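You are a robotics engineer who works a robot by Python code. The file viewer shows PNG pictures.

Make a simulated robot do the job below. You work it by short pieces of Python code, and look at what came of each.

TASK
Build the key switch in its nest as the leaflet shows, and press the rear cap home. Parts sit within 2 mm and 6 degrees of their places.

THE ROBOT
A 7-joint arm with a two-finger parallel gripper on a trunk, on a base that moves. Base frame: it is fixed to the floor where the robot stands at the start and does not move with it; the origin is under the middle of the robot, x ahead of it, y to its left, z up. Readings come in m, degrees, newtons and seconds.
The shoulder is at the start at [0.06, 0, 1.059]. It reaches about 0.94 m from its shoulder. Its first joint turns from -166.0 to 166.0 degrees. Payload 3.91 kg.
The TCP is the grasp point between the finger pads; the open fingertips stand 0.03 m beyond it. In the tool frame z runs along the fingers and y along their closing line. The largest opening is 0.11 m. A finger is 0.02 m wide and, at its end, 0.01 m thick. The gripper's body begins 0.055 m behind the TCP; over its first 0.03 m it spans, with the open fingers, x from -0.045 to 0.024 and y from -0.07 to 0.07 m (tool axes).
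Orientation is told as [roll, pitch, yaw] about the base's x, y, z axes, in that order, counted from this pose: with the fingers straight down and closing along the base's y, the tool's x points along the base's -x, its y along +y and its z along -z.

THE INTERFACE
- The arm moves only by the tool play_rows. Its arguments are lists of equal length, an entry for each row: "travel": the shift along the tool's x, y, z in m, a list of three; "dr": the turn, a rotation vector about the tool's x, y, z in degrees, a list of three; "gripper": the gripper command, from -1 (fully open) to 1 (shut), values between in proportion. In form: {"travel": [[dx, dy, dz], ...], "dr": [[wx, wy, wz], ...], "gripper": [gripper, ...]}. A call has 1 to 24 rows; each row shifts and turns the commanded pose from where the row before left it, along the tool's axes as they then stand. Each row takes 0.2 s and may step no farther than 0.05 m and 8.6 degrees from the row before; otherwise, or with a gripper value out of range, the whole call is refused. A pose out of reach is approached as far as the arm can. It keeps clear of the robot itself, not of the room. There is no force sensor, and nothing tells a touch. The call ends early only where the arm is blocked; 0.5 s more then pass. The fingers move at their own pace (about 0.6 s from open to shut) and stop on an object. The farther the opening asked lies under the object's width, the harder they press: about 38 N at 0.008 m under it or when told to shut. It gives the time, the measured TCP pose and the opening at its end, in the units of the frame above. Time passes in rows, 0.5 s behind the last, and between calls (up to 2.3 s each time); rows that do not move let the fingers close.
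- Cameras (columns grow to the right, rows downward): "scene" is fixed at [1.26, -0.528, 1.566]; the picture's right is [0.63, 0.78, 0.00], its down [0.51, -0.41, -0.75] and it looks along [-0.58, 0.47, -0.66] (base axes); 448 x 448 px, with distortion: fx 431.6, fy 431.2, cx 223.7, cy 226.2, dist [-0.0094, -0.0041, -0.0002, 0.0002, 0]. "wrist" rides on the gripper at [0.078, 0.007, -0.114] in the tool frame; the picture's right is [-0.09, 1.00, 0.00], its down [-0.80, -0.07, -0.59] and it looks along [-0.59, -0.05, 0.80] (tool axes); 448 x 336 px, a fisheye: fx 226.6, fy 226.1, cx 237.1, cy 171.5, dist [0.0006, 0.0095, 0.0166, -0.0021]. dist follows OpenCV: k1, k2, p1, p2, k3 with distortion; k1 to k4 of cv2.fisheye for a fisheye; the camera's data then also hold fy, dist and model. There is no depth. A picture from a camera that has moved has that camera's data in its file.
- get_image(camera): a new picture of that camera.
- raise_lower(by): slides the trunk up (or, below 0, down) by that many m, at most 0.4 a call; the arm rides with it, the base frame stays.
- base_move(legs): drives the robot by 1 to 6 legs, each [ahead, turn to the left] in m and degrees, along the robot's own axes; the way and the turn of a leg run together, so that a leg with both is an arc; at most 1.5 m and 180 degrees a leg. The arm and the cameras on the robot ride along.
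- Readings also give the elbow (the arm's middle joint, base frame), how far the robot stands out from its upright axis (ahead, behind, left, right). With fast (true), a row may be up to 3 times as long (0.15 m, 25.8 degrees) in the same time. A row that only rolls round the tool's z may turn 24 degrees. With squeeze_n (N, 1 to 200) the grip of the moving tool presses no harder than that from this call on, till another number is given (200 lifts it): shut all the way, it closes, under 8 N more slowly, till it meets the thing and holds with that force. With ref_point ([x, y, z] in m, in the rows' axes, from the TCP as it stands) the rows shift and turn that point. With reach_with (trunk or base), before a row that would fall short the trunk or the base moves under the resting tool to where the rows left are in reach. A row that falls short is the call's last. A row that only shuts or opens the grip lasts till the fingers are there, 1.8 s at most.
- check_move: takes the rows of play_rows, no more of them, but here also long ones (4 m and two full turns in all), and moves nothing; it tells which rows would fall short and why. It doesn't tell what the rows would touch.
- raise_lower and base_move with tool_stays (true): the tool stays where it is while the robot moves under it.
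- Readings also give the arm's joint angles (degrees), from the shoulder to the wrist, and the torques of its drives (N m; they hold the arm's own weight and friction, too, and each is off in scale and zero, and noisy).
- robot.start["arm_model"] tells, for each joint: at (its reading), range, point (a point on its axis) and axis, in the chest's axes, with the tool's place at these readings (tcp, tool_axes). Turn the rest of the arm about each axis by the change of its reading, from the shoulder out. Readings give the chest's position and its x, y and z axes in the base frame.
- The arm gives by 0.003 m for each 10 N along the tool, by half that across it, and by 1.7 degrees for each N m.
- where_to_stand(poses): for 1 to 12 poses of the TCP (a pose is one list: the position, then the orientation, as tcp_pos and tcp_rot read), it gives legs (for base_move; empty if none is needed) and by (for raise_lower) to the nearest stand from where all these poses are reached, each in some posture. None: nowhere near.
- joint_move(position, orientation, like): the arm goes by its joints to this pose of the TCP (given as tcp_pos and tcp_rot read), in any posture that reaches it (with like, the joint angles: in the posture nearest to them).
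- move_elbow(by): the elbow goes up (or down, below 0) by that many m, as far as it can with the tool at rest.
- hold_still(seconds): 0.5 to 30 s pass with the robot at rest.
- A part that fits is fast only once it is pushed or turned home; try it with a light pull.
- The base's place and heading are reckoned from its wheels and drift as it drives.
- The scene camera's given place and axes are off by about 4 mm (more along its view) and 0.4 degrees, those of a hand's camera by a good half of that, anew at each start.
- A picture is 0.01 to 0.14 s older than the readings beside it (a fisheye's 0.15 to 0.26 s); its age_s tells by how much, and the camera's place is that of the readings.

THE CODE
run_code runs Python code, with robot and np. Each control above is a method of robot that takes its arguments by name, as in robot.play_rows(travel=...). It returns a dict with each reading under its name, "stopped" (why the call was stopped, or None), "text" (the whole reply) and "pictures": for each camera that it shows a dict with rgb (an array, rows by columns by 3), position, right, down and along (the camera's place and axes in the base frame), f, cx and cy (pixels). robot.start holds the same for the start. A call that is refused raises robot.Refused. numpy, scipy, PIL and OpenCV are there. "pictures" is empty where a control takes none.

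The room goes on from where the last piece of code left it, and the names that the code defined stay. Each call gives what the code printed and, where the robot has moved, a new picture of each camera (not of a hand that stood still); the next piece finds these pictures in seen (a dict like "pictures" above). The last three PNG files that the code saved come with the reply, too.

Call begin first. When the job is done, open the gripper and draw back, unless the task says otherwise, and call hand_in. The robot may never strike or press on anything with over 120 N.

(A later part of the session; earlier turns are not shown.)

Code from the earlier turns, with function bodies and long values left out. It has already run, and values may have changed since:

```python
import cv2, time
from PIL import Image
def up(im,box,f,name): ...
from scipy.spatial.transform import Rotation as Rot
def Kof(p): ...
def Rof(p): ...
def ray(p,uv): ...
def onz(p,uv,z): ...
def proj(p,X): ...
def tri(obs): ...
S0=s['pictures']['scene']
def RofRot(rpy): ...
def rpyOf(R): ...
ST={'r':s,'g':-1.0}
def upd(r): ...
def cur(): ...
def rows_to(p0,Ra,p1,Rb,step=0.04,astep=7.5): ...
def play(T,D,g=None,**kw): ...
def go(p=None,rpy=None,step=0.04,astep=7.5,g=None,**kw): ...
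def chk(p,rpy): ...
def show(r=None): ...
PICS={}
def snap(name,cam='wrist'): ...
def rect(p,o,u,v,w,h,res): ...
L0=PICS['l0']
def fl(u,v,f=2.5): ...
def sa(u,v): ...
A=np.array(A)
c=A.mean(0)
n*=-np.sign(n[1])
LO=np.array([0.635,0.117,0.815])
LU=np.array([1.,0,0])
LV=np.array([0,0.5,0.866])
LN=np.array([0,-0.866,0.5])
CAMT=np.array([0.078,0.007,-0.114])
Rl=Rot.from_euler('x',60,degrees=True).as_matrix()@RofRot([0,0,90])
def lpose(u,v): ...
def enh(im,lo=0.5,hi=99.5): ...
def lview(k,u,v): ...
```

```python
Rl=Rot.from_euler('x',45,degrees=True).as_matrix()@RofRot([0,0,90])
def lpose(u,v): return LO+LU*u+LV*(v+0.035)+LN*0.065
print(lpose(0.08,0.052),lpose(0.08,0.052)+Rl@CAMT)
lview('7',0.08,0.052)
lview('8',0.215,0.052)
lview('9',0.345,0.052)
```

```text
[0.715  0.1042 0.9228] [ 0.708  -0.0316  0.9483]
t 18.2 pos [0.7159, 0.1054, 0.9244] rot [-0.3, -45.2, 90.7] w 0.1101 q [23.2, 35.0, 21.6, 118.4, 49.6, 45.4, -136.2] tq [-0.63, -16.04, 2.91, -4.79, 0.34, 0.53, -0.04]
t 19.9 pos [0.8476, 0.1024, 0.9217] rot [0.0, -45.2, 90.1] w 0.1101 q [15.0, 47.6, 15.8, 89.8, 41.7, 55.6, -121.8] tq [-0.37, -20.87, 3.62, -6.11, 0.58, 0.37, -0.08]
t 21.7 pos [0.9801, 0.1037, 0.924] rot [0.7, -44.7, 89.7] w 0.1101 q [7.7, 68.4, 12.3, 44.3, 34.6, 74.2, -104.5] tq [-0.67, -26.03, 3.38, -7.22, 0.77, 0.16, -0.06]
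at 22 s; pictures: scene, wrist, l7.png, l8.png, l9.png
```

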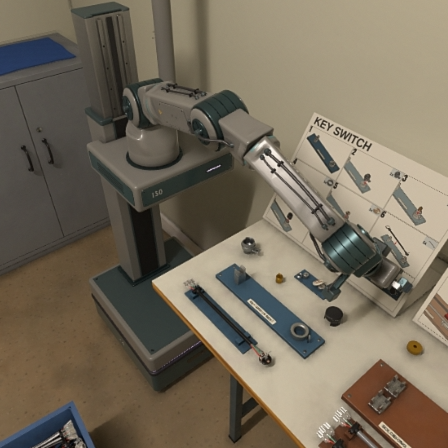

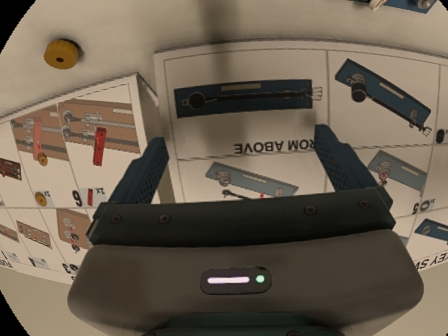

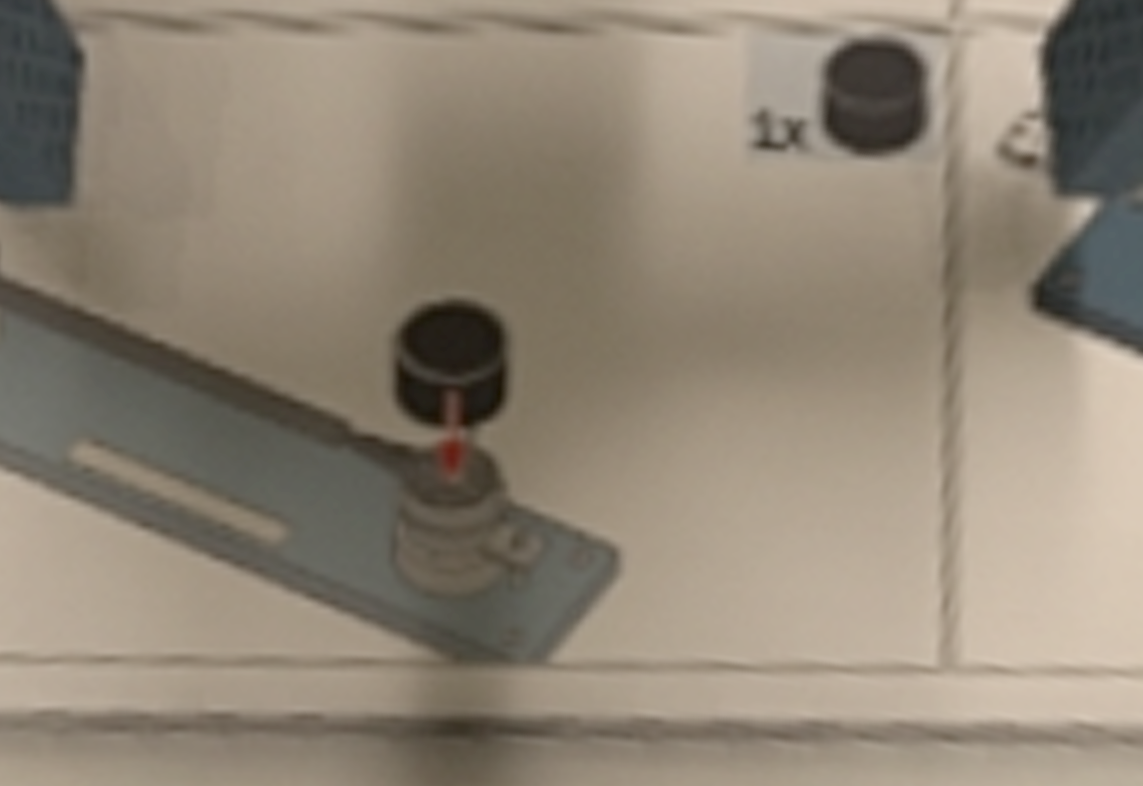

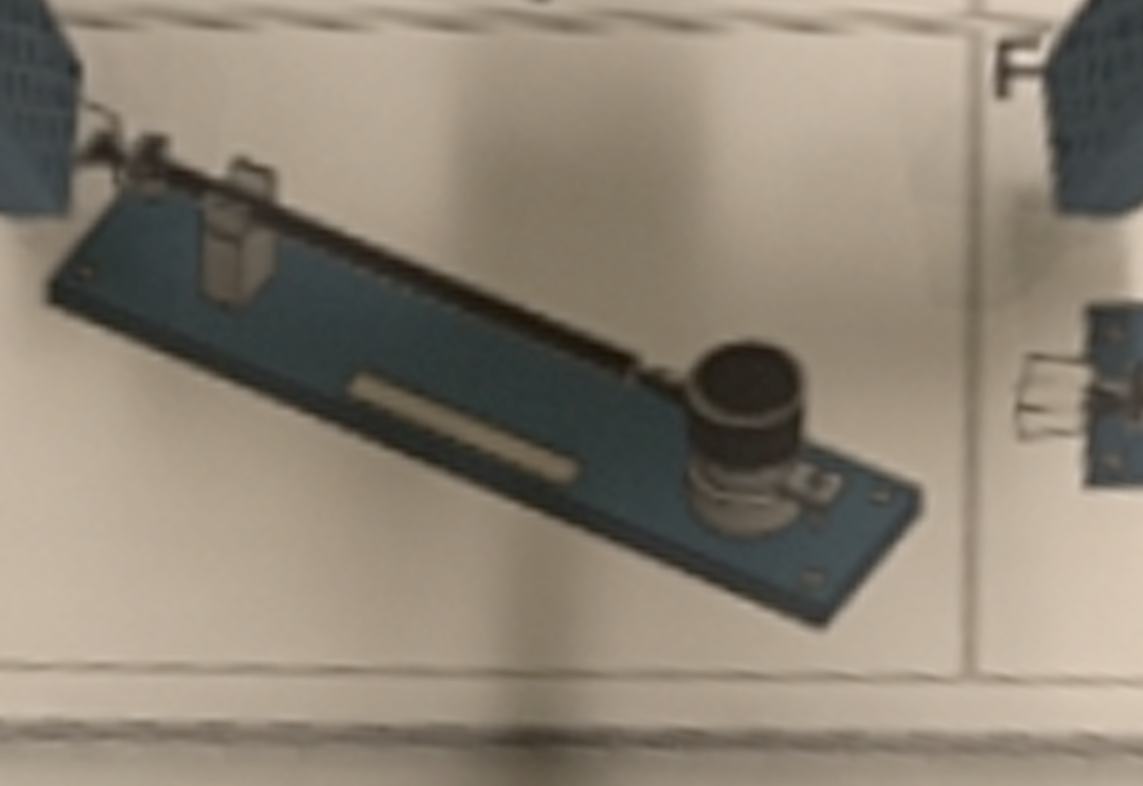

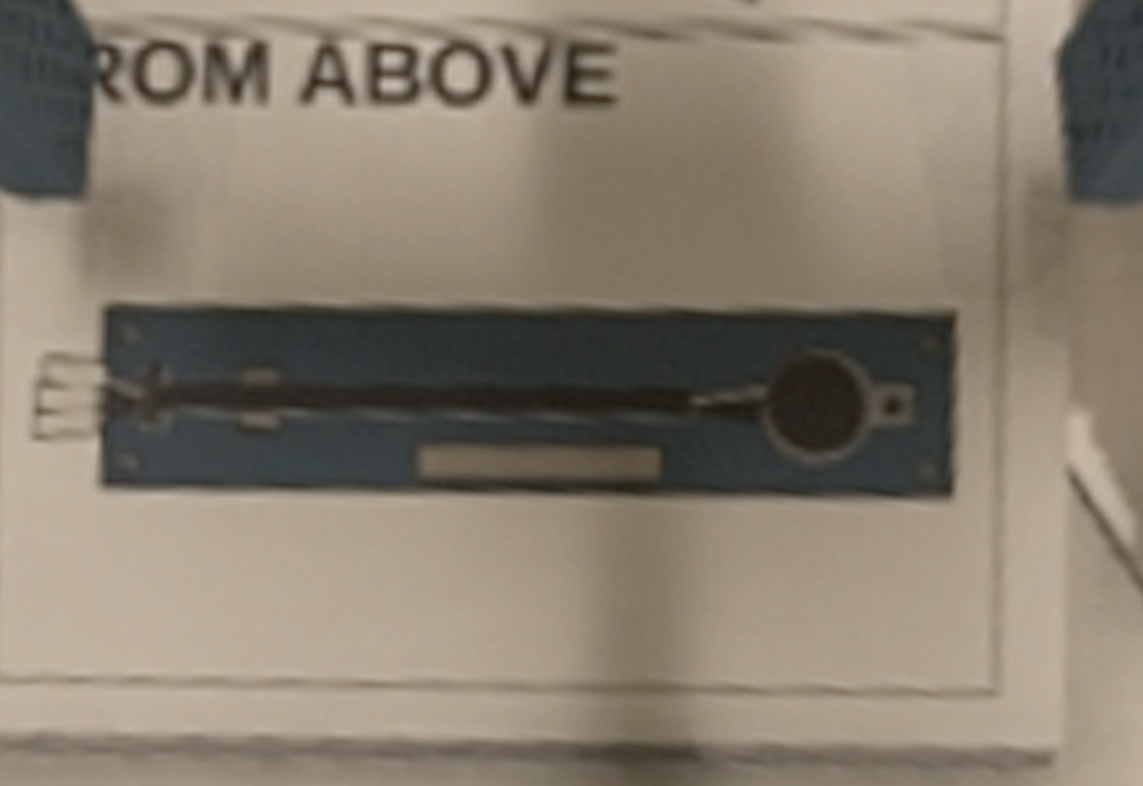

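```python
go([0.95,0.03,0.99],Rl)
go([0.95,-0.03,0.97],[0,0,0]);show()
def view(name,p,rpy,f=2.5,save=True):
    go(p,rpy);robot.hold_still(seconds=0.5);show()
    P=snap(name)
    if save: up(P['rgb'],(60,0,400,215),4,name+'.png')
    return P
view('a1',[0.98,-0.03,0.905],[0,0,0])
view('a2',[0.89,0.02,0.905],[0,0,0])
view('a3',[0.75,-0.02,0.915],[0,0,0])
```

```text
t 26.4 pos [0.9498, -0.0303, 0.9698] rot [-0.2, -0.2, -0.1] w 0.1101 q [-8.6, 55.4, -25.2, 56.0, 21.4, 72.2, -13.0] tq [-0.92, -23.97, -2.31, -7.22, -0.1, -0.1, 0.02]
t 27.2 pos [0.9819, -0.0293, 0.9063] rot [0.1, 0.0, 0.1] w 0.1101 q [-5.9, 65.8, -23.3, 44.9, 22.3, 72.5, -11.3] tq [-0.22, -25.68, -1.6, -7.49, 0.04, -0.05, -0.01]
t 28.8 pos [0.892, 0.0192, 0.9041] rot [0.1, -0.2, 0.1] w 0.1101 q [-16.9, 50.1, -25.1, 78.9, 23.2, 55.9, -13.5] tq [-0.66, -21.5, -2.83, -6.53, -0.13, 0.04, -0.01]
t 30.5 pos [0.7492, -0.022, 0.9141] rot [0.2, 0.1, 0.2] w 0.1101 q [-18.8, 32.7, -27.3, 111.5, 22.3, 41.1, -22.1] tq [-0.66, -16.3, -2.6, -6.02, -0.1, 0.0, -0.01]
at 31 s; pictures: scene, wrist, a1.png, a2.png, a3.png
```

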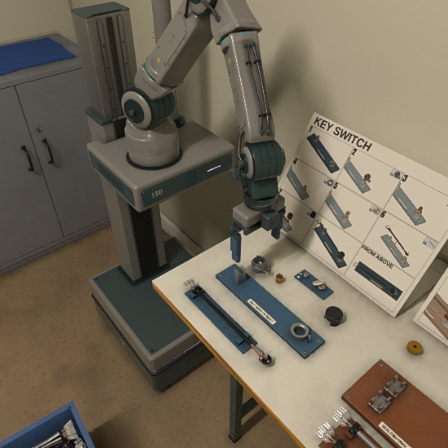

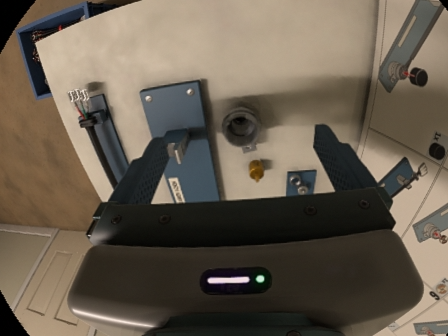

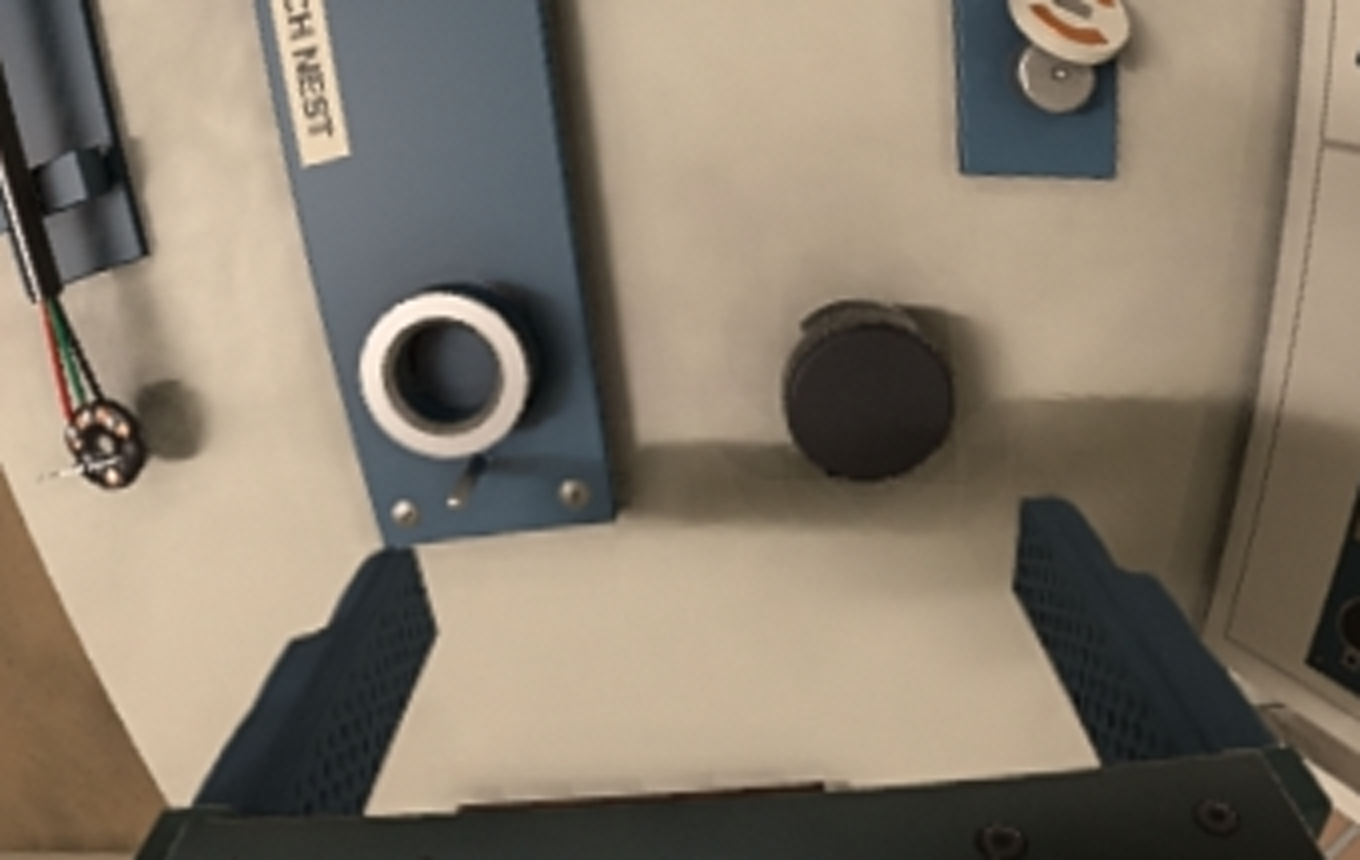

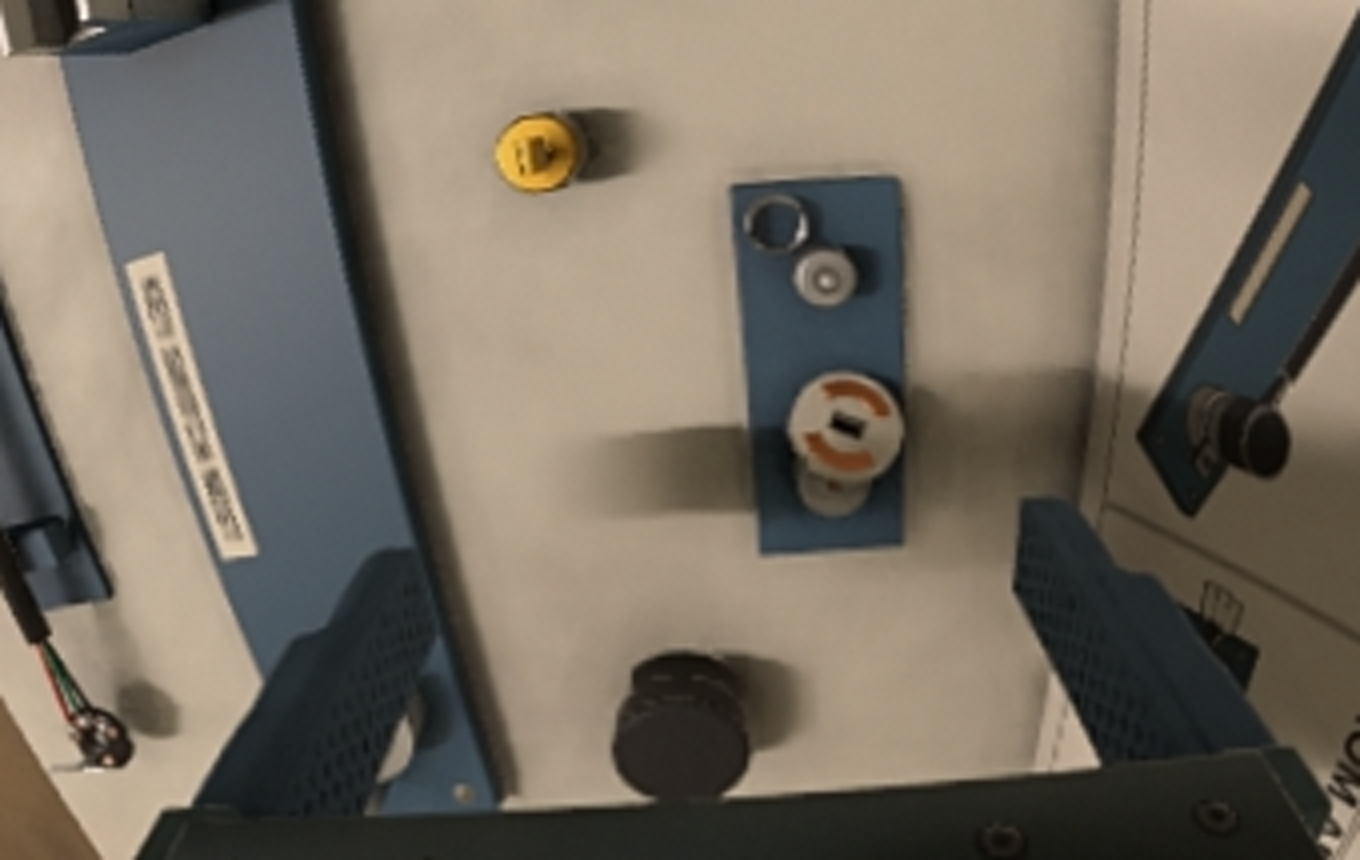

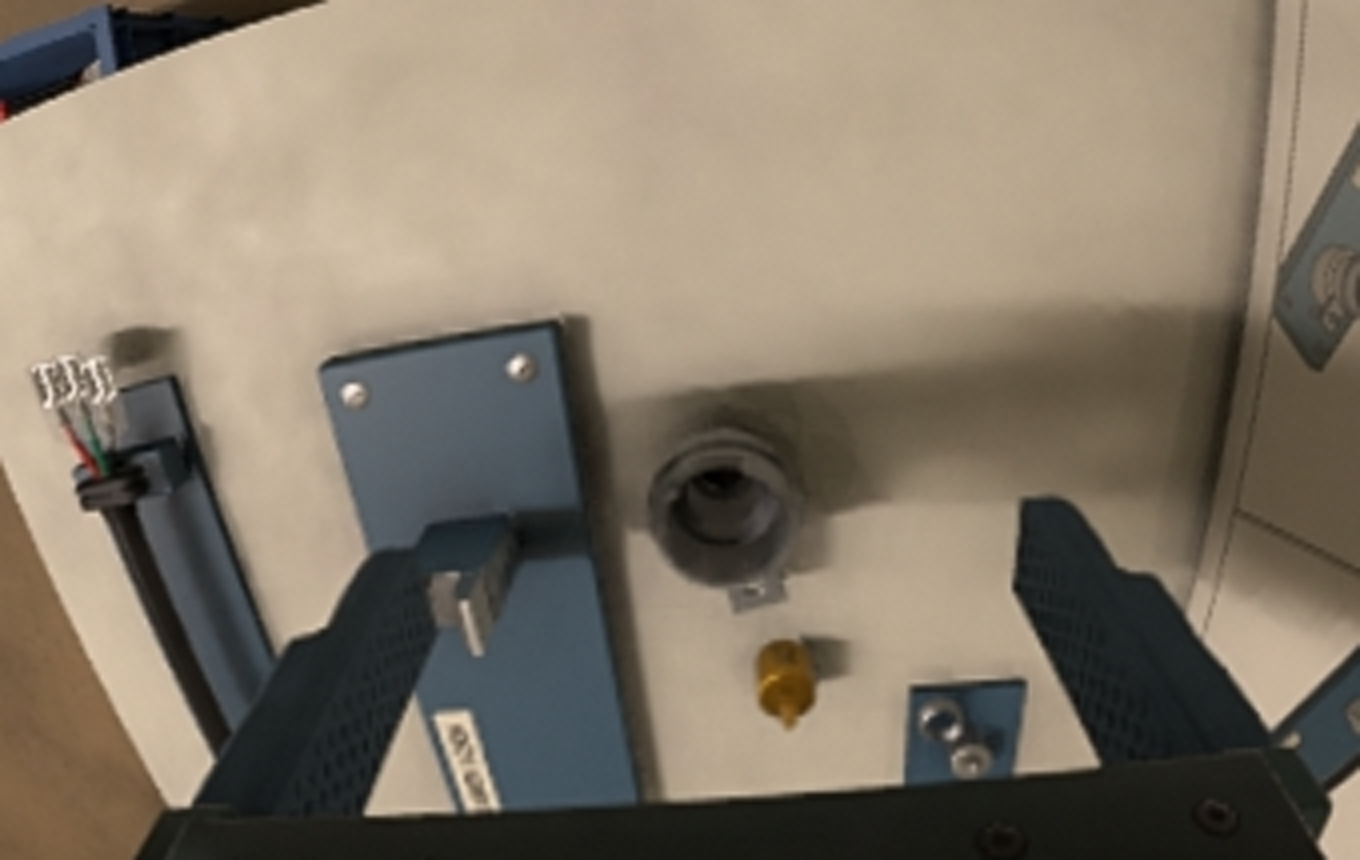

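```python
S1=snap('s1','scene')
a=np.hstack([cv2.resize(x['rgb'][220:340,210:350],None,fx=5,fy=5,interpolation=cv2.INTER_CUBIC) for x in (S0,S1)])
Image.fromarray(a).save('a.png')
up(PICS['a2']['rgb'],(0,0,448,220),3,'b.png')
print(tri([(S1,(261,262)),(PICS['a3'],(241,127))]))
```

```text
(array([ 0.7626, -0.0162,  0.8332]), [array([-1.3,  0.3]), array([2.9, 1.7])])
at 31 s; pictures: a.png, b.png
```

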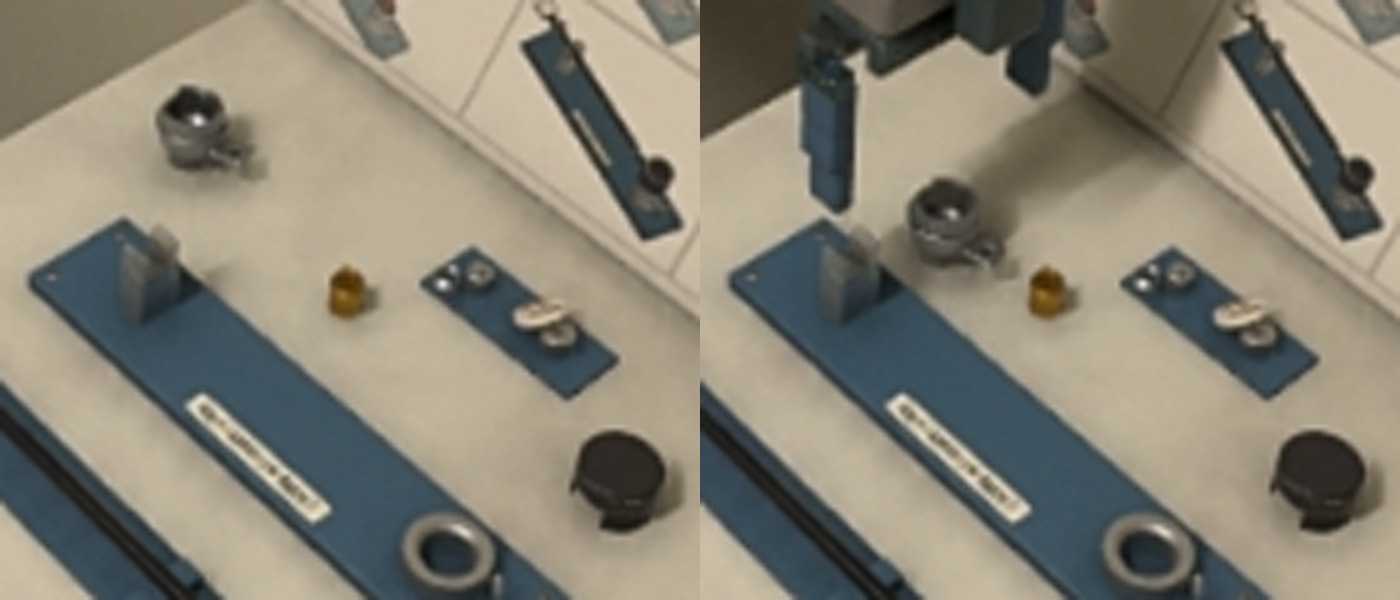

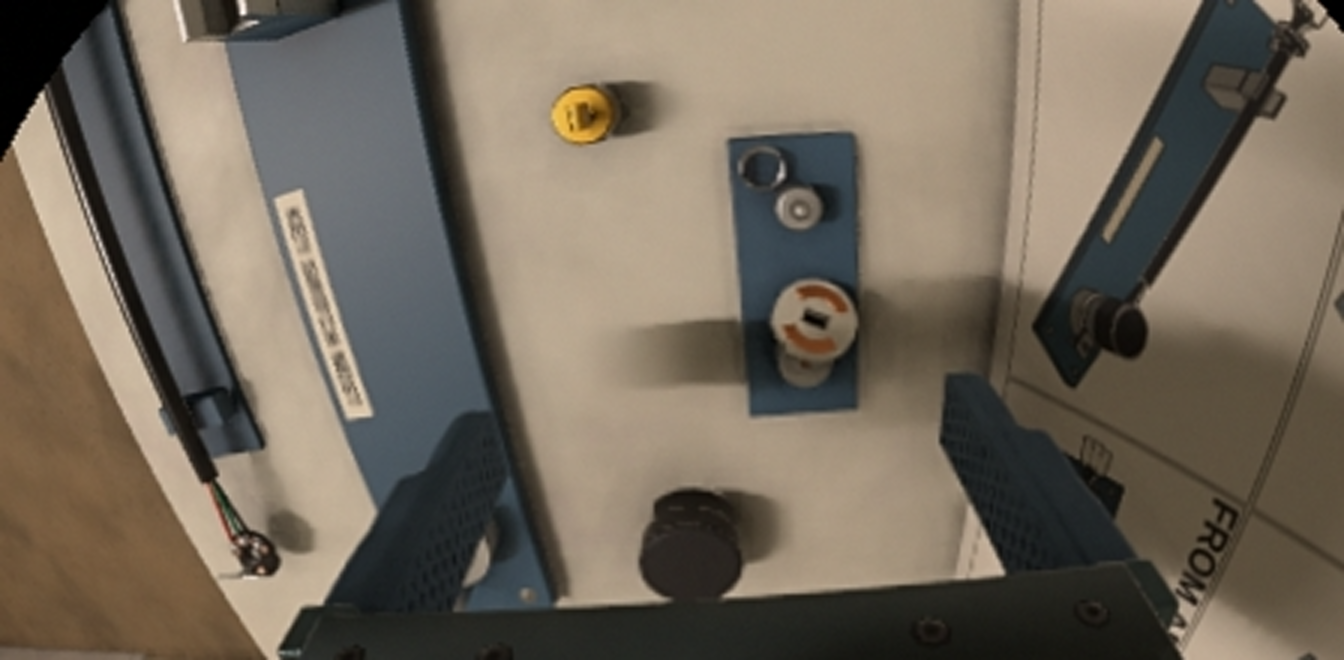

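```python
robot.hold_still(seconds=4)
P=snap('a3b')
d=np.abs(P['rgb'].astype(int)-PICS['a3']['rgb']).sum(2);print(cv2.blur(d.astype(np.float32),(5,5)).max())
view('a4',[0.83,-0.02,0.905],[0,0,0])
view('a5',[0.80,-0.02,0.90],[0,0,90])
view('a6',[0.87,0.0,0.90],[0,0,90])
```

```text
352.32
t 36.0 pos [0.8291, -0.0192, 0.9052] rot [-0.3, 0.0, -0.1] w 0.1101 q [-15.9, 42.5, -25.6, 94.5, 22.7, 48.3, -19.2] tq [-0.83, -19.73, -1.87, -6.36, 0.01, -0.11, -0.09]
t 39.4 pos [0.7987, -0.0196, 0.9014] rot [0.1, 0.1, 90.1] w 0.1101 q [-1.2, 36.7, -4.5, 101.5, 3.8, 42.0, -95.3] tq [-1.24, -19.07, 0.64, -6.12, -0.04, -0.03, 0.01]
t 40.9 pos [0.8678, -0.0009, 0.9004] rot [0.1, -0.2, 89.8] w 0.1101 q [-2.1, 45.3, -3.7, 84.5, 3.6, 50.4, -92.7] tq [-0.73, -21.37, 0.55, -6.83, 0.01, -0.12, -0.03]
at 41 s; pictures: scene, wrist, a4.png, a5.png, a6.png
```

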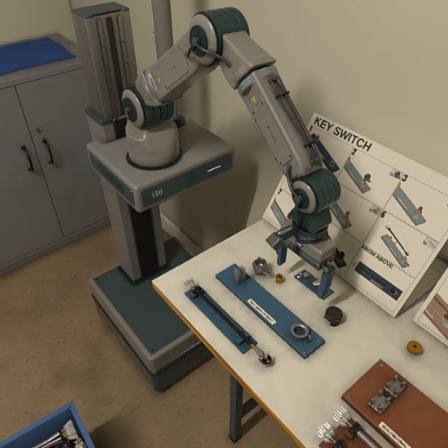

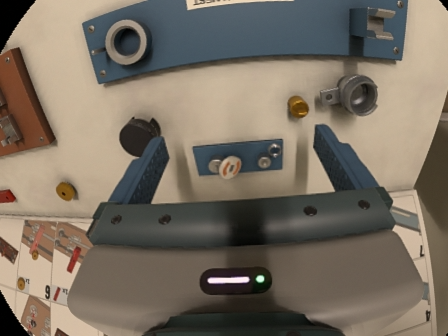

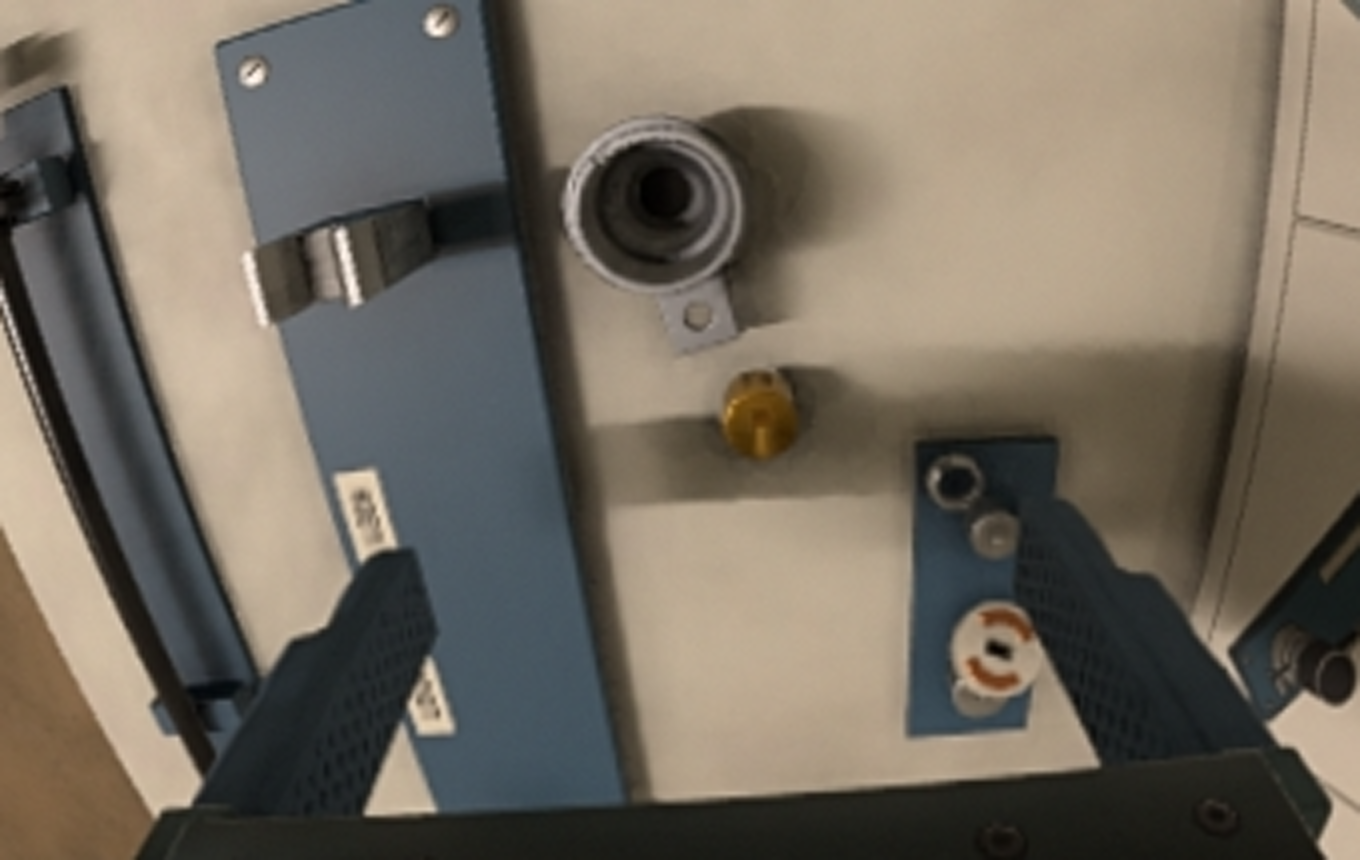

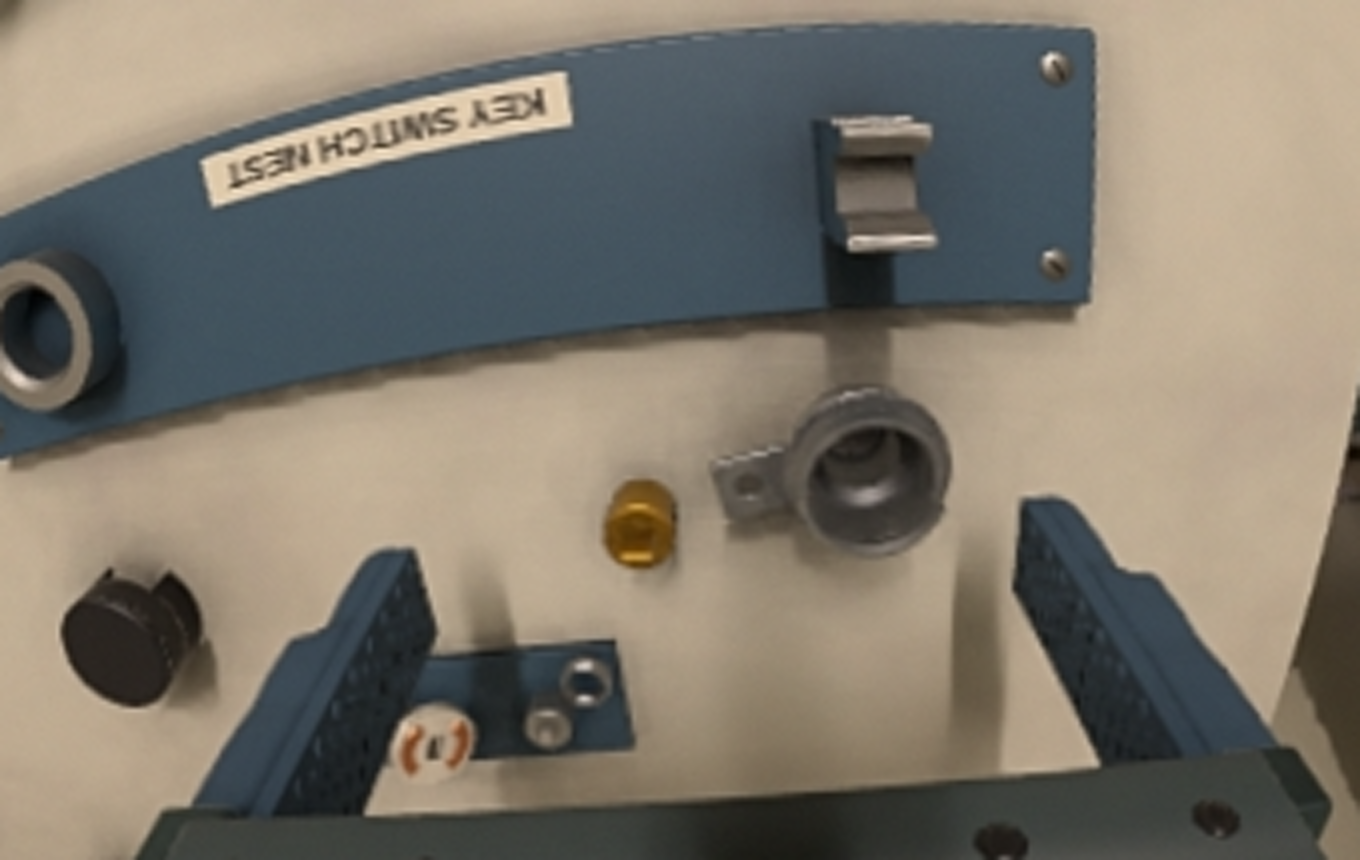

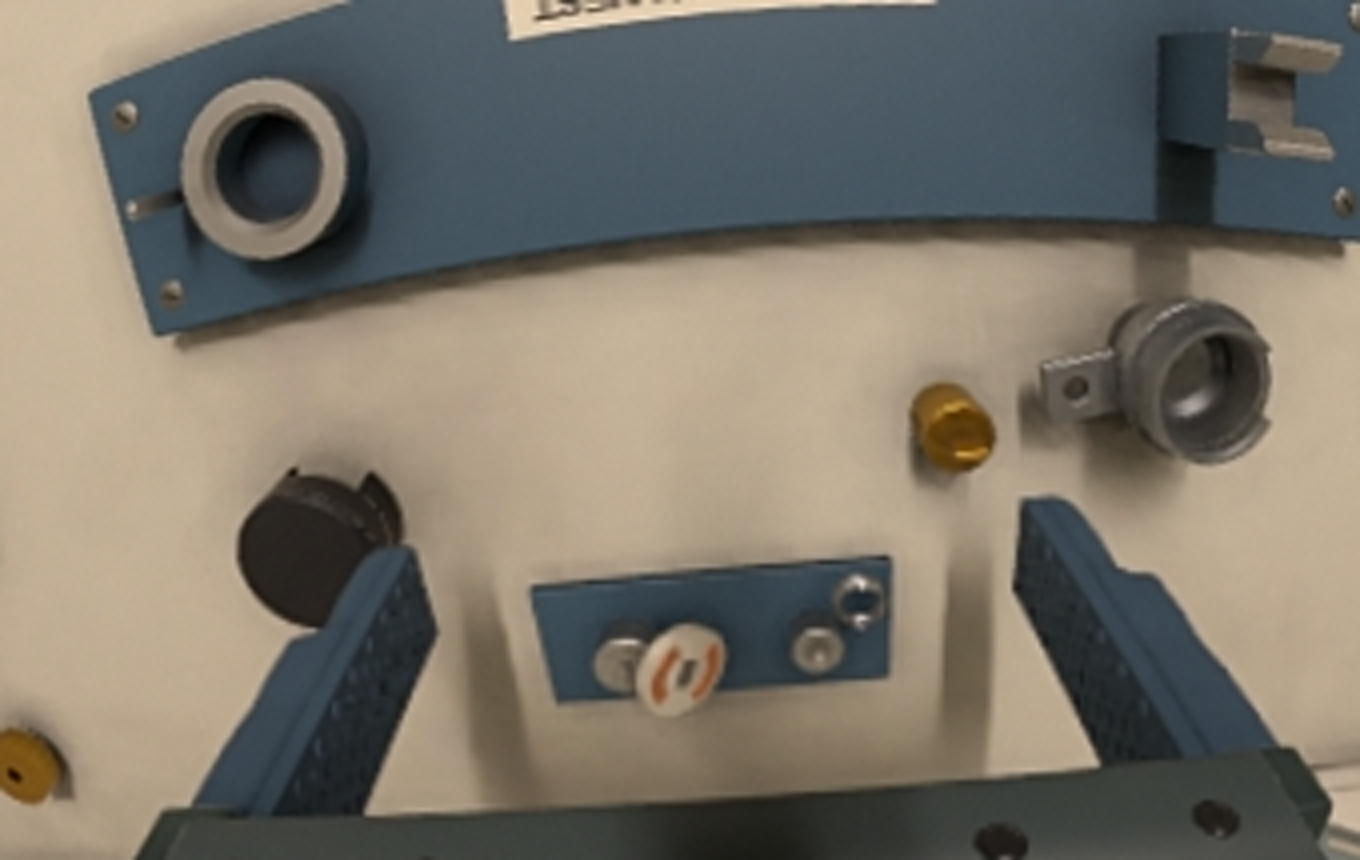

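```python
a=PICS['a3']['rgb'];b=PICS['a3b']['rgb']
d=np.abs(a.astype(int)-b).clip(0,255).astype(np.uint8)
Image.fromarray(cv2.resize(np.hstack([a,b,d]),None,fx=1.2,fy=1.2)).save('a.png')
for k in ('a3','a3b'): print(PICS[k]['position'],PICS[k]['along'],PICS[k]['age_s'])
for k,P in PICS.items():
    if P['model']=='fisheye':
        p,R=P['tcp'];print(k,R.T@(P['position']-p),R.T@P['along'],R.T@P['right'])
print(robot.get_image(camera='wrist').keys())
```

```text
[ 0.6705 -0.015   1.0283] [ 0.5868 -0.0488 -0.8082] 0.208
[ 0.6707 -0.0149  1.0282] [ 0.5868 -0.0488 -0.8083] 0.191
w1 [ 0.077   0.0078 -0.1142] [-0.593  -0.0518  0.8035] [-0.0884  0.9961 -0.001 ]
w2 [ 0.0784  0.0082 -0.113 ] [-0.5938 -0.0522  0.803 ] [-0.0865  0.9963  0.0007]
l0 [ 0.0784  0.0094 -0.1135] [-0.5932 -0.0525  0.8034] [-0.0868  0.9962  0.001 ]
l2 [ 0.0764  0.0085 -0.1121] [-0.5913 -0.0557  0.8045] [-0.0891  0.996   0.0034]
l3 [ 0.0757  0.0069 -0.1148] [-0.5921 -0.0517  0.8042] [-0.0883  0.9961 -0.001 ]
l6 [ 0.0777  0.0066 -0.1131] [-0.5913 -0.0547  0.8046] [-0.0877  0.9961  0.0032]
l5 [ 0.0768  0.0082 -0.1131] [-0.5922 -0.0469  0.8044] [-0.087   0.9962 -0.006 ]
l4 [ 0.0772  0.0069 -0.1131] [-0.5933 -0.0493  0.8035] [-0.0861  0.9963 -0.0024]
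l7 [ 0.0784  0.0082 -0.1137] [-0.5902 -0.0508  0.8055] [-0.0877  0.9962 -0.0013]
l8 [ 0.0765  0.0058 -0.1139] [-0.5889 -0.0534  0.8063] [-0.0893  0.996   0.0008]
l9 [ 0.0768  0.0065 -0.113 ] [-0.5922 -0.0567  0.8038] [-0.0891  0.9959  0.0045]
a1 [ 0.0806  0.0067 -0.1142] [-0.5935 -0.0529  0.803 ] [-0.0879  0.9961  0.0006]
a2 [ 0.0788  0.0077 -0.115 ] [-0.5904 -0.0535  0.8053] [-0.088   0.9961  0.0016]
a3 [ 0.0789  0.0077 -0.114 ] [-0.588  -0.0537  0.807 ] [-0.0877  0.9961  0.0023]
a3b [ 0.0787  0.0078 -0.1139] [-0.588  -0.0537  0.8071] [-0.0878  0.9961  0.0023]
a4 [ 0.0792  0.0072 -0.1123] [-0.5933 -0.0489  0.8036] [-0.084   0.9965 -0.0013]
a5 [ 0.0763  0.0097 -0.1141] [-0.5908 -0.0556  0.8049] [-0.0926  0.9957  0.0009]
a6 [ 0.0767  0.0063 -0.1138] [-0.5922 -0.0516  0.8042] [-0.0841  0.9965  0.002 ]
dict_keys(['stopped', 'text', 'taken', 'pictures'])
at 41 s; pictures: a.png
```

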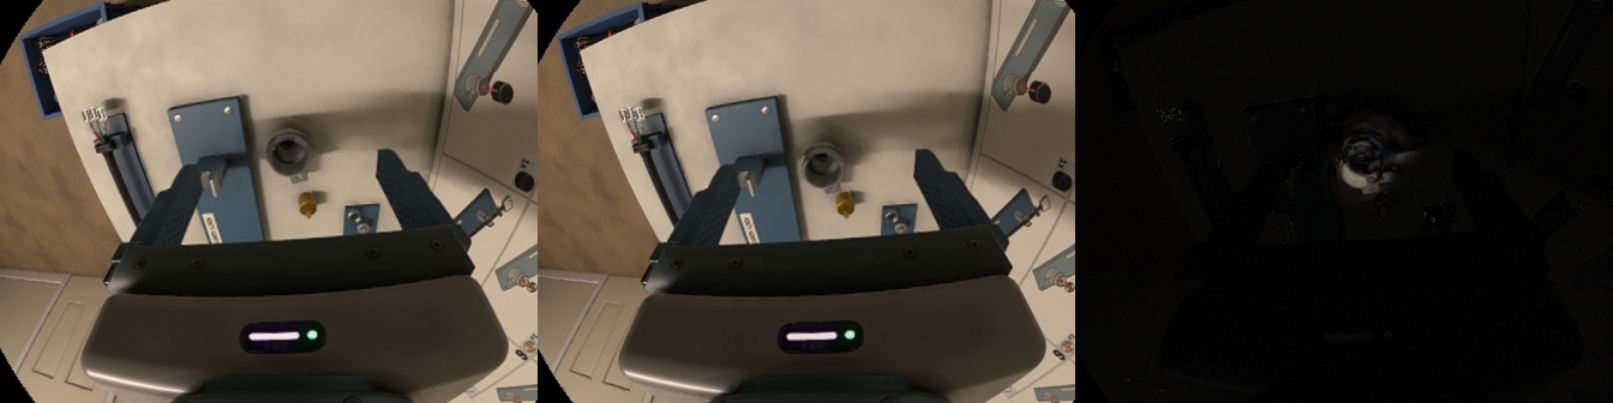

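```python
def still(t=0.5): return upd(robot.hold_still(seconds=t))
def rel(P):
    p,R=P['tcp'];return R.T@(P['position']-p),R.T@P['along'],R.T@P['right']
for i in range(2):
    still();show();P=snap('t');print(P['position'],*rel(P))
for d in ([0,0,0],[0,0,0],[0,0,-0.01],[0,0,0.01],[0,0,-0.01],[0,0,0.01]):
    play([d],[[0,0,0]]);show();still();show();P=snap('t');print('  ',P['position'],*rel(P))
```

```text
t 41.9 pos [0.8675, -0.0004, 0.9] rot [0.0, -0.2, 89.8] w 0.1101 q [-2.2, 45.2, -3.6, 84.7, 3.7, 50.2, -92.7] tq [-0.48, -21.6, 0.38, -7.0, -0.03, 0.0, -0.03]
[ 0.8613 -0.0781  1.0139] [ 0.0773  0.0059 -0.1142] [-0.5922 -0.0502  0.8043] [-0.0842  0.9965  0.0002]
t 42.4 pos [0.8675, -0.0004, 0.9] rot [0.0, -0.2, 89.8] w 0.1101 q [-2.2, 45.2, -3.6, 84.7, 3.7, 50.2, -92.7] tq [-0.62, -21.65, 0.35, -6.78, -0.07, -0.03, -0.06]
[ 0.8613 -0.0781  1.0139] [ 0.0773  0.0059 -0.1142] [-0.5922 -0.0502  0.8043] [-0.0842  0.9965  0.0002]
t 42.6 pos [0.8675, -0.0004, 0.9] rot [0.0, -0.2, 89.8] w 0.1101 q [-2.2, 45.2, -3.6, 84.7, 3.7, 50.2, -92.7] tq [-0.76, -21.32, 0.35, -6.91, -0.02, -0.02, -0.05]
t 43.1 pos [0.8675, -0.0004, 0.9] rot [0.0, -0.2, 89.8] w 0.1101 q [-2.2, 45.2, -3.6, 84.7, 3.7, 50.2, -92.7] tq [-0.7, -21.14, 0.32, -6.68, -0.06, -0.05, -0.01]
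   [ 0.8613 -0.078   1.0139] [ 0.0772  0.0059 -0.1142] [-0.5922 -0.0502  0.8043] [-0.0842  0.9965  0.0002]
t 43.4 pos [0.8675, -0.0004, 0.9] rot [0.0, -0.2, 89.8] w 0.1101 q [-2.2, 45.2, -3.6, 84.7, 3.7, 50.2, -92.7] tq [-0.45, -21.54, 0.22, -6.83, -0.05, 0.0, -0.02]
t 43.9 pos [0.8675, -0.0004, 0.9] rot [0.0, -0.2, 89.8] w 0.1101 q [-2.2, 45.2, -3.6, 84.7, 3.7, 50.2, -92.7] tq [-0.41, -21.49, 0.3, -6.74, -0.08, -0.05, 0.01]
   [ 0.8613 -0.0781  1.0139] [ 0.0773  0.0059 -0.1142] [-0.5922 -0.0502  0.8043] [-0.0842  0.9965  0.0002]
t 44.6 pos [0.8672, 0.0011, 0.9084] rot [0.0, -0.2, 89.8] w 0.1101 q [-2.2, 44.3, -3.6, 84.5, 3.5, 51.3, -92.6] tq [-0.69, -20.78, 0.28, -7.09, -0.08, 0.07, -0.03]
t 45.1 pos [0.8671, 0.0011, 0.9082] rot [0.0, -0.2, 89.8] w 0.1101 q [-2.2, 44.4, -3.6, 84.5, 3.5, 51.3, -92.6] tq [-0.38, -20.88, 0.26, -7.25, -0.03, -0.06, 0.0]
   [ 0.8605 -0.0769  1.0231] [ 0.0776  0.0063 -0.1152] [-0.591  -0.0528  0.8051] [-0.0867  0.9963  0.0017]
t 45.7 pos [0.869, 0.0001, 0.898] rot [0.0, -0.2, 89.8] w 0.1101 q [-2.1, 45.3, -3.5, 84.7, 3.5, 50.2, -92.6] tq [-0.34, -21.48, 0.3, -7.39, -0.05, 0.05, -0.02]
t 46.2 pos [0.8693, 0.0001, 0.8982] rot [0.0, -0.2, 89.8] w 0.1101 q [-2.1, 45.3, -3.5, 84.6, 3.5, 50.2, -92.6] tq [-0.53, -21.68, 0.38, -6.63, -0.02, -0.06, -0.03]
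   [ 0.8613 -0.078   1.0127] [ 0.0777  0.0077 -0.1148] [-0.5918 -0.0511  0.8044] [-0.0858  0.9964  0.0002]
t 46.7 pos [0.8698, 0.0, 0.9094] rot [0.0, -0.2, 89.8] w 0.1101 q [-2.1, 44.6, -3.4, 83.9, 3.4, 51.5, -92.4] tq [-0.46, -21.1, 0.5, -7.13, -0.09, 0.06, 0.0]
t 47.2 pos [0.8699, 0.0001, 0.9093] rot [0.0, -0.2, 89.8] w 0.1101 q [-2.1, 44.7, -3.4, 83.9, 3.4, 51.5, -92.4] tq [-0.62, -20.96, 0.27, -6.79, -0.06, -0.05, -0.02]
   [ 0.8637 -0.0772  1.0221] [ 0.0769  0.0059 -0.1131] [-0.5918 -0.0511  0.8045] [-0.0859  0.9963  0.0001]
t 47.9 pos [0.8693, 0.0004, 0.8993] rot [0.0, -0.2, 89.8] w 0.1101 q [-2.0, 45.3, -3.3, 84.4, 3.4, 50.4, -92.4] tq [-0.09, -21.7, 0.49, -6.58, -0.07, -0.11, -0.04]
t 48.4 pos [0.8691, 0.0004, 0.8995] rot [0.0, -0.2, 89.8] w 0.1101 q [-2.0, 45.3, -3.3, 84.5, 3.4, 50.4, -92.4] tq [-0.49, -21.58, 0.36, -7.01, -0.07, -0.06, -0.01]
   [ 0.8611 -0.0767  1.0142] [ 0.0767  0.0077 -0.115 ] [-0.592  -0.0508  0.8043] [-0.0866  0.9963 -0.0008]
at 48 s; pictures: scene, wrist
```

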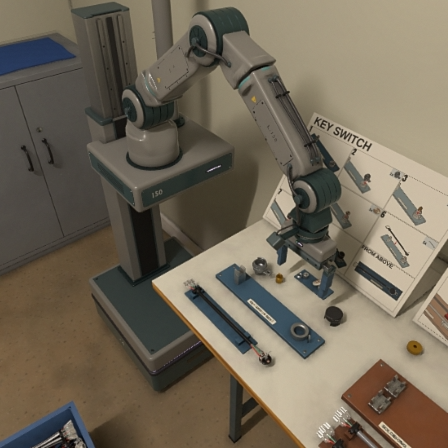

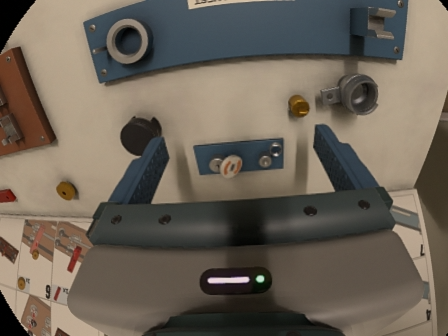

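```python
def c4(u,v): return (60+(u+.5)/4-.5,(v+.5)/4-.5)
def T(name,**kw):
    X,e=tri([(PICS[k],c4(*v)) for k,v in kw.items()]);print(name,X,np.abs(e).max());return X
T('ring',a1=(445,374),a6=(265,168))
T('pin',a1=(455,500),a6=(132,209))
T('scr1',a1=(404,513),a6=(124,116))
T('scr2',a1=(573,493),a6=(172,294))
T('scr3',a3=(355,394),a4=(253,72),a5=(1056,67))
T('scr4',a3=(521,367),a4=(441,22),a5=(1055,264))
T('pl3',a3=(320,369),a4=(217,46),a5=(1093,30))
T('pl2',a1=(613,519),a6=(156,335))
T('lab1',a2=(125,262),a4=(334,474),a5=(567,70))
T('lab2',a2=(163,252),a4=(376,468),a5=(572,126))
T('lab3',a2=(258,555),a4=(455,732),a5=(212,208),a1=(350,155),a6=(511,41))
T('lab4',a2=(222,560),a5=(200,160),a1=(303,167))
T('tr1',a2=(731,186),a4=(917,442),a5=(613,641),a6=(889,557))
T('tr2',a2=(897,177),a4=(1056,438),a5=(634,749),a6=(888,677))
T('tr3',a2=(903,545),a4=(1026,728),a6=(557,703),a1=(1114,178))
T('tr4',a2=(761,554),a4=(908,737),a6=(532,590),a1=(963,174))
T('fork',a4=(357,303),a5=(848,248),a6=(1292,155))
T('cap',a1=(868,400),a2=(681,748),a5=(112,650))
T('spring',a2=(777,223),a4=(954,482),a5=(586,683),a6=(859,602))
T('peg1',a2=(826,279),a4=(994,536),a5=(547,728),a6=(817,650))
T('peg2',a2=(833,486),a1=(1058,76))
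T('rotor',a2=(847,427),a4=(997,649),a5=(434,747),a6=(686,672))
T('plugtop',a2=(534,154),a4=(759,423),a5=(639,535),a6=(962,438))
T('earhole',a4=(699,316),a5=(748,488),a6=(1076,386))
T('houstop',a4=(652,215),a5=(878,488),a6=(1215,397))
T('contact',a1=(100,445),a2=(100,742))
```

```text
ring [ 0.9482 -0.082   0.8396] 0.7
pin [ 0.9722 -0.0817  0.8523] 0.6
scr1 [ 0.9828 -0.1024  0.8313] 0.5
scr2 [ 0.9828 -0.0609  0.8306] 0.8
scr3 [ 0.7225 -0.1035  0.8302] 2.5
scr4 [ 0.7222 -0.0621  0.8303] 2.6
pl3 [ 0.7146 -0.1113  0.8297] 2.7
pl2 [ 0.9905 -0.0526  0.8303] 0.8
lab1 [ 0.8182 -0.1076  0.8294] 3.5
lab2 [ 0.8184 -0.0962  0.8297] 3.3
lab3 [ 0.8985 -0.0963  0.829 ] 2.5
lab4 [ 0.8988 -0.1078  0.8288] 2.7
tr1 [0.8276 0.0295 0.8211] 2.5
tr2 [0.827  0.0639 0.8233] 2.6
tr3 [0.9165 0.0651 0.8228] 1.4
tr4 [0.9167 0.03   0.8224] 1.5
fork [ 0.7708 -0.0727  0.8773] 3.5
cap [0.9636 0.0058 0.8389] 0.7
spring [0.8357 0.0379 0.8271] 2.5
peg1 [0.8469 0.0465 0.8339] 2.7
peg2 [0.8954 0.0466 0.8351] 0.3
rotor [0.8791 0.0499 0.8347] 3.0
plugtop [ 0.815  -0.0075  0.8368] 3.2
earhole [ 0.7896 -0.0184  0.8388] 1.7
houstop [ 0.7658 -0.0237  0.8569] 3.1
contact [ 0.9491 -0.1733  0.8404] 1.0
at 48 s; pictures: none, as the robot has not moved
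```

```python
import pickle
ST['cmd']=cur()
def go(p=None,rpy=None,step=0.04,astep=7.5,g=None,fuse=0.0,**kw):
    p0,Ra=ST['cmd']
    p1=p0 if p is None else np.array(p,float)
    Rb=Ra if rpy is None else (RofRot(rpy) if np.ndim(rpy)==1 else rpy)
    T_,D=rows_to(p0,Ra,p1,Rb,step,astep)
    r=play(T_,D,g,**kw)
    ST['cmd']=(p1.copy(),Rb.copy())
    if r['stopped']: ST['cmd']=cur()
    return r
def err():
    p,R=cur();pc,Rc=ST['cmd'];return (p-pc)*1000,np.degrees(Rot.from_matrix(R@Rc.T).as_rotvec())
def handpts(w=0.11):
    P=[[x,s_*(w/2+y),0.03] for x in(-.01,.01) for y in (0,.01) for s_ in(-1,1)]
    P+=[[x,y,-0.055] for x in(-.045,.024) for y in(-.07,.07)]
    P+=[[0.078+x,0.007+y,-0.114+z] for x in(-.025,.03) for y in(-.025,.025) for z in (-.02,.02)]
    return np.array(P)
def clear(p,R,w=0.11):
    X=np.array(p)+handpts(w)@R.T
    return X[:,2].min().round(4),((X-LO)@LN).min().round(4)
def ori(yaw,tilt=0,roll=0):
    # tilt>0: camera side goes down, fingers lean away from the camera
    return RofRot([0,0,yaw])@Rot.from_euler('y',-tilt,degrees=True).as_matrix()@Rot.from_euler('x',roll,degrees=True).as_matrix()
def view(name,p,R,save=True):
    if np.ndim(R)==1: R=RofRot(R)
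    go(p,R);still(0.7);P=snap(name);P['cmd']=ST['cmd'];P['q']=ST['r']['joint angles'];P['w']=ST['r']['width']
    print(name,'err',*[np.round(e,2) for e in err()])
    if save: up(P['rgb'],(60,0,400,215),4,name+'.png')
    return P
print(ori(0,30)[:,2],ori(0,30)@CAMT)
go([0.87,-0.02,0.94])
V=[('c1',[0.93,-0.03,0.925],ori(90)),('c2',[0.84,-0.04,0.93],ori(135)),('c3',[0.82,-0.04,0.93],ori(165)),('c4',[0.90,-0.03,0.93],ori(45)),
('c5',[0.96,-0.06,0.925],ori(0)),('c6',[0.88,-0.04,0.93],ori(0)),('c7',[0.93,-0.09,0.925],ori(-45)),('c8',[0.90,-0.09,0.925],ori(-90)),('c9',[0.80,-0.09,0.93],ori(-90)),('c10',[0.84,-0.08,0.93],ori(-140)),
('c11',[0.88,-0.08,0.93],ori(-90,25)),('c12',[0.90,-0.05,0.93],ori(0,25)),('c13',[0.90,-0.05,0.94],ori(0,-20)),('c14',[0.90,-0.04,0.95],ori(0,0,20)),('c15',[0.90,-0.04,0.95],ori(0,0,-20)),('c16',[0.88,-0.02,0.93],ori(90,25))]
for n,p,R in V: print(n,clear(p,R))
```

```text
[ 0.5    0.    -0.866] [-0.1245  0.007   0.0597]
c1 (np.float64(0.895), np.float64(0.1586))
c2 (np.float64(0.9), np.float64(0.1325))
c3 (np.float64(0.9), np.float64(0.1218))
c4 (np.float64(0.9), np.float64(0.1239))
c5 (np.float64(0.895), np.float64(0.137))
c6 (np.float64(0.9), np.float64(0.1222))
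c7 (np.float64(0.895), np.float64(0.1733))
c8 (np.float64(0.895), np.float64(0.1877))
c9 (np.float64(0.9), np.float64(0.1902))
c10 (np.float64(0.9), np.float64(0.1644))
c11 (np.float64(0.8986), np.float64(0.1287))
c12 (np.float64(0.8986), np.float64(0.1301))
c13 (np.float64(0.9084), np.float64(0.135))
c14 (np.float64(0.8996), np.float64(0.1342))
c15 (np.float64(0.8996), np.float64(0.1387))
c16 (np.float64(0.8986), np.float64(0.1458))
at 49 s; pictures: scene, wrist
```

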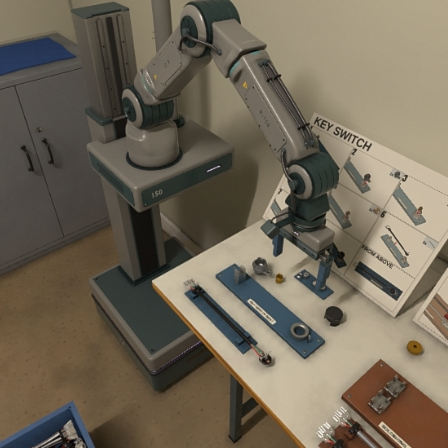

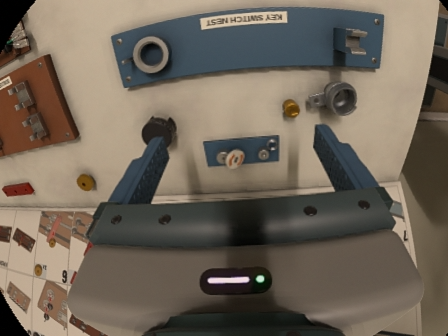

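```python
for n,p,R in V:
    view(n,p,R,save=False)
    if np.abs(err()[0]).max()>6: print('big');break
def sheet(names,name,cols=4,f=1.0):
    ims=[cv2.putText(PICS[k]['rgb'][:220].copy(),k,(5,210),0,0.6,(255,0,0),2) for k in names]
    while len(ims)%cols: ims.append(ims[0]*0)
    im=np.vstack([np.hstack(ims[i:i+cols]) for i in range(0,len(ims),cols)])
    Image.fromarray(cv2.resize(im,None,fx=f,fy=f)).save(name)
sheet([v[0] for v in V if v[0] in PICS],'a.png',3)
```

```text
c1 err [ 0.7  0.8 -0.1] [-0.1 -0.1 -0.1]
c2 err [0.7 0.1 0.5] [-0.14 -0.28  0.  ]
c3 err [ 0.6 -1.  -0.8] [-0.17  0.15  0.1 ]
c4 err [0.3 0.4 0.4] [0.07 0.07 0.3 ]
c5 err [ 0.2 -0.6 -0.9] [-0.   0.2  0.1]
c6 err [ 1.  -2.2  0. ] [-0.   0.2  0.1]
c7 err [1.  1.  1.1] [ 0.07 -0.07 -0.1 ]
c8 err [ 0.7 -0.4  0. ] [0. 0. 0.]
c9 err [ 0.5 -1.3  1.4] [-0.1  0.2 -0. ]
c10 err [-0.4 -0.5  0.3] [-0.27  0.17  0.  ]
c11 err [-0.6  1.2  0. ] [-0.1   0.09 -0.04]
c12 err [ 0.6 -0.9  0. ] [-0.27 -0.    0.27]
c13 err [ 0.3  0.4 -0.3] [-0.09 -0.    0.23]
c14 err [0.2 0.9 1.1] [-0.1 -0.   0.4]
c15 err [2.1 1.2 1. ] [ 0.  -0.2  0.2]
c16 err [ 1.4  1.3 -0.3] [-0.1  0.   0. ]
at 89 s; pictures: scene, wrist, a.png
```

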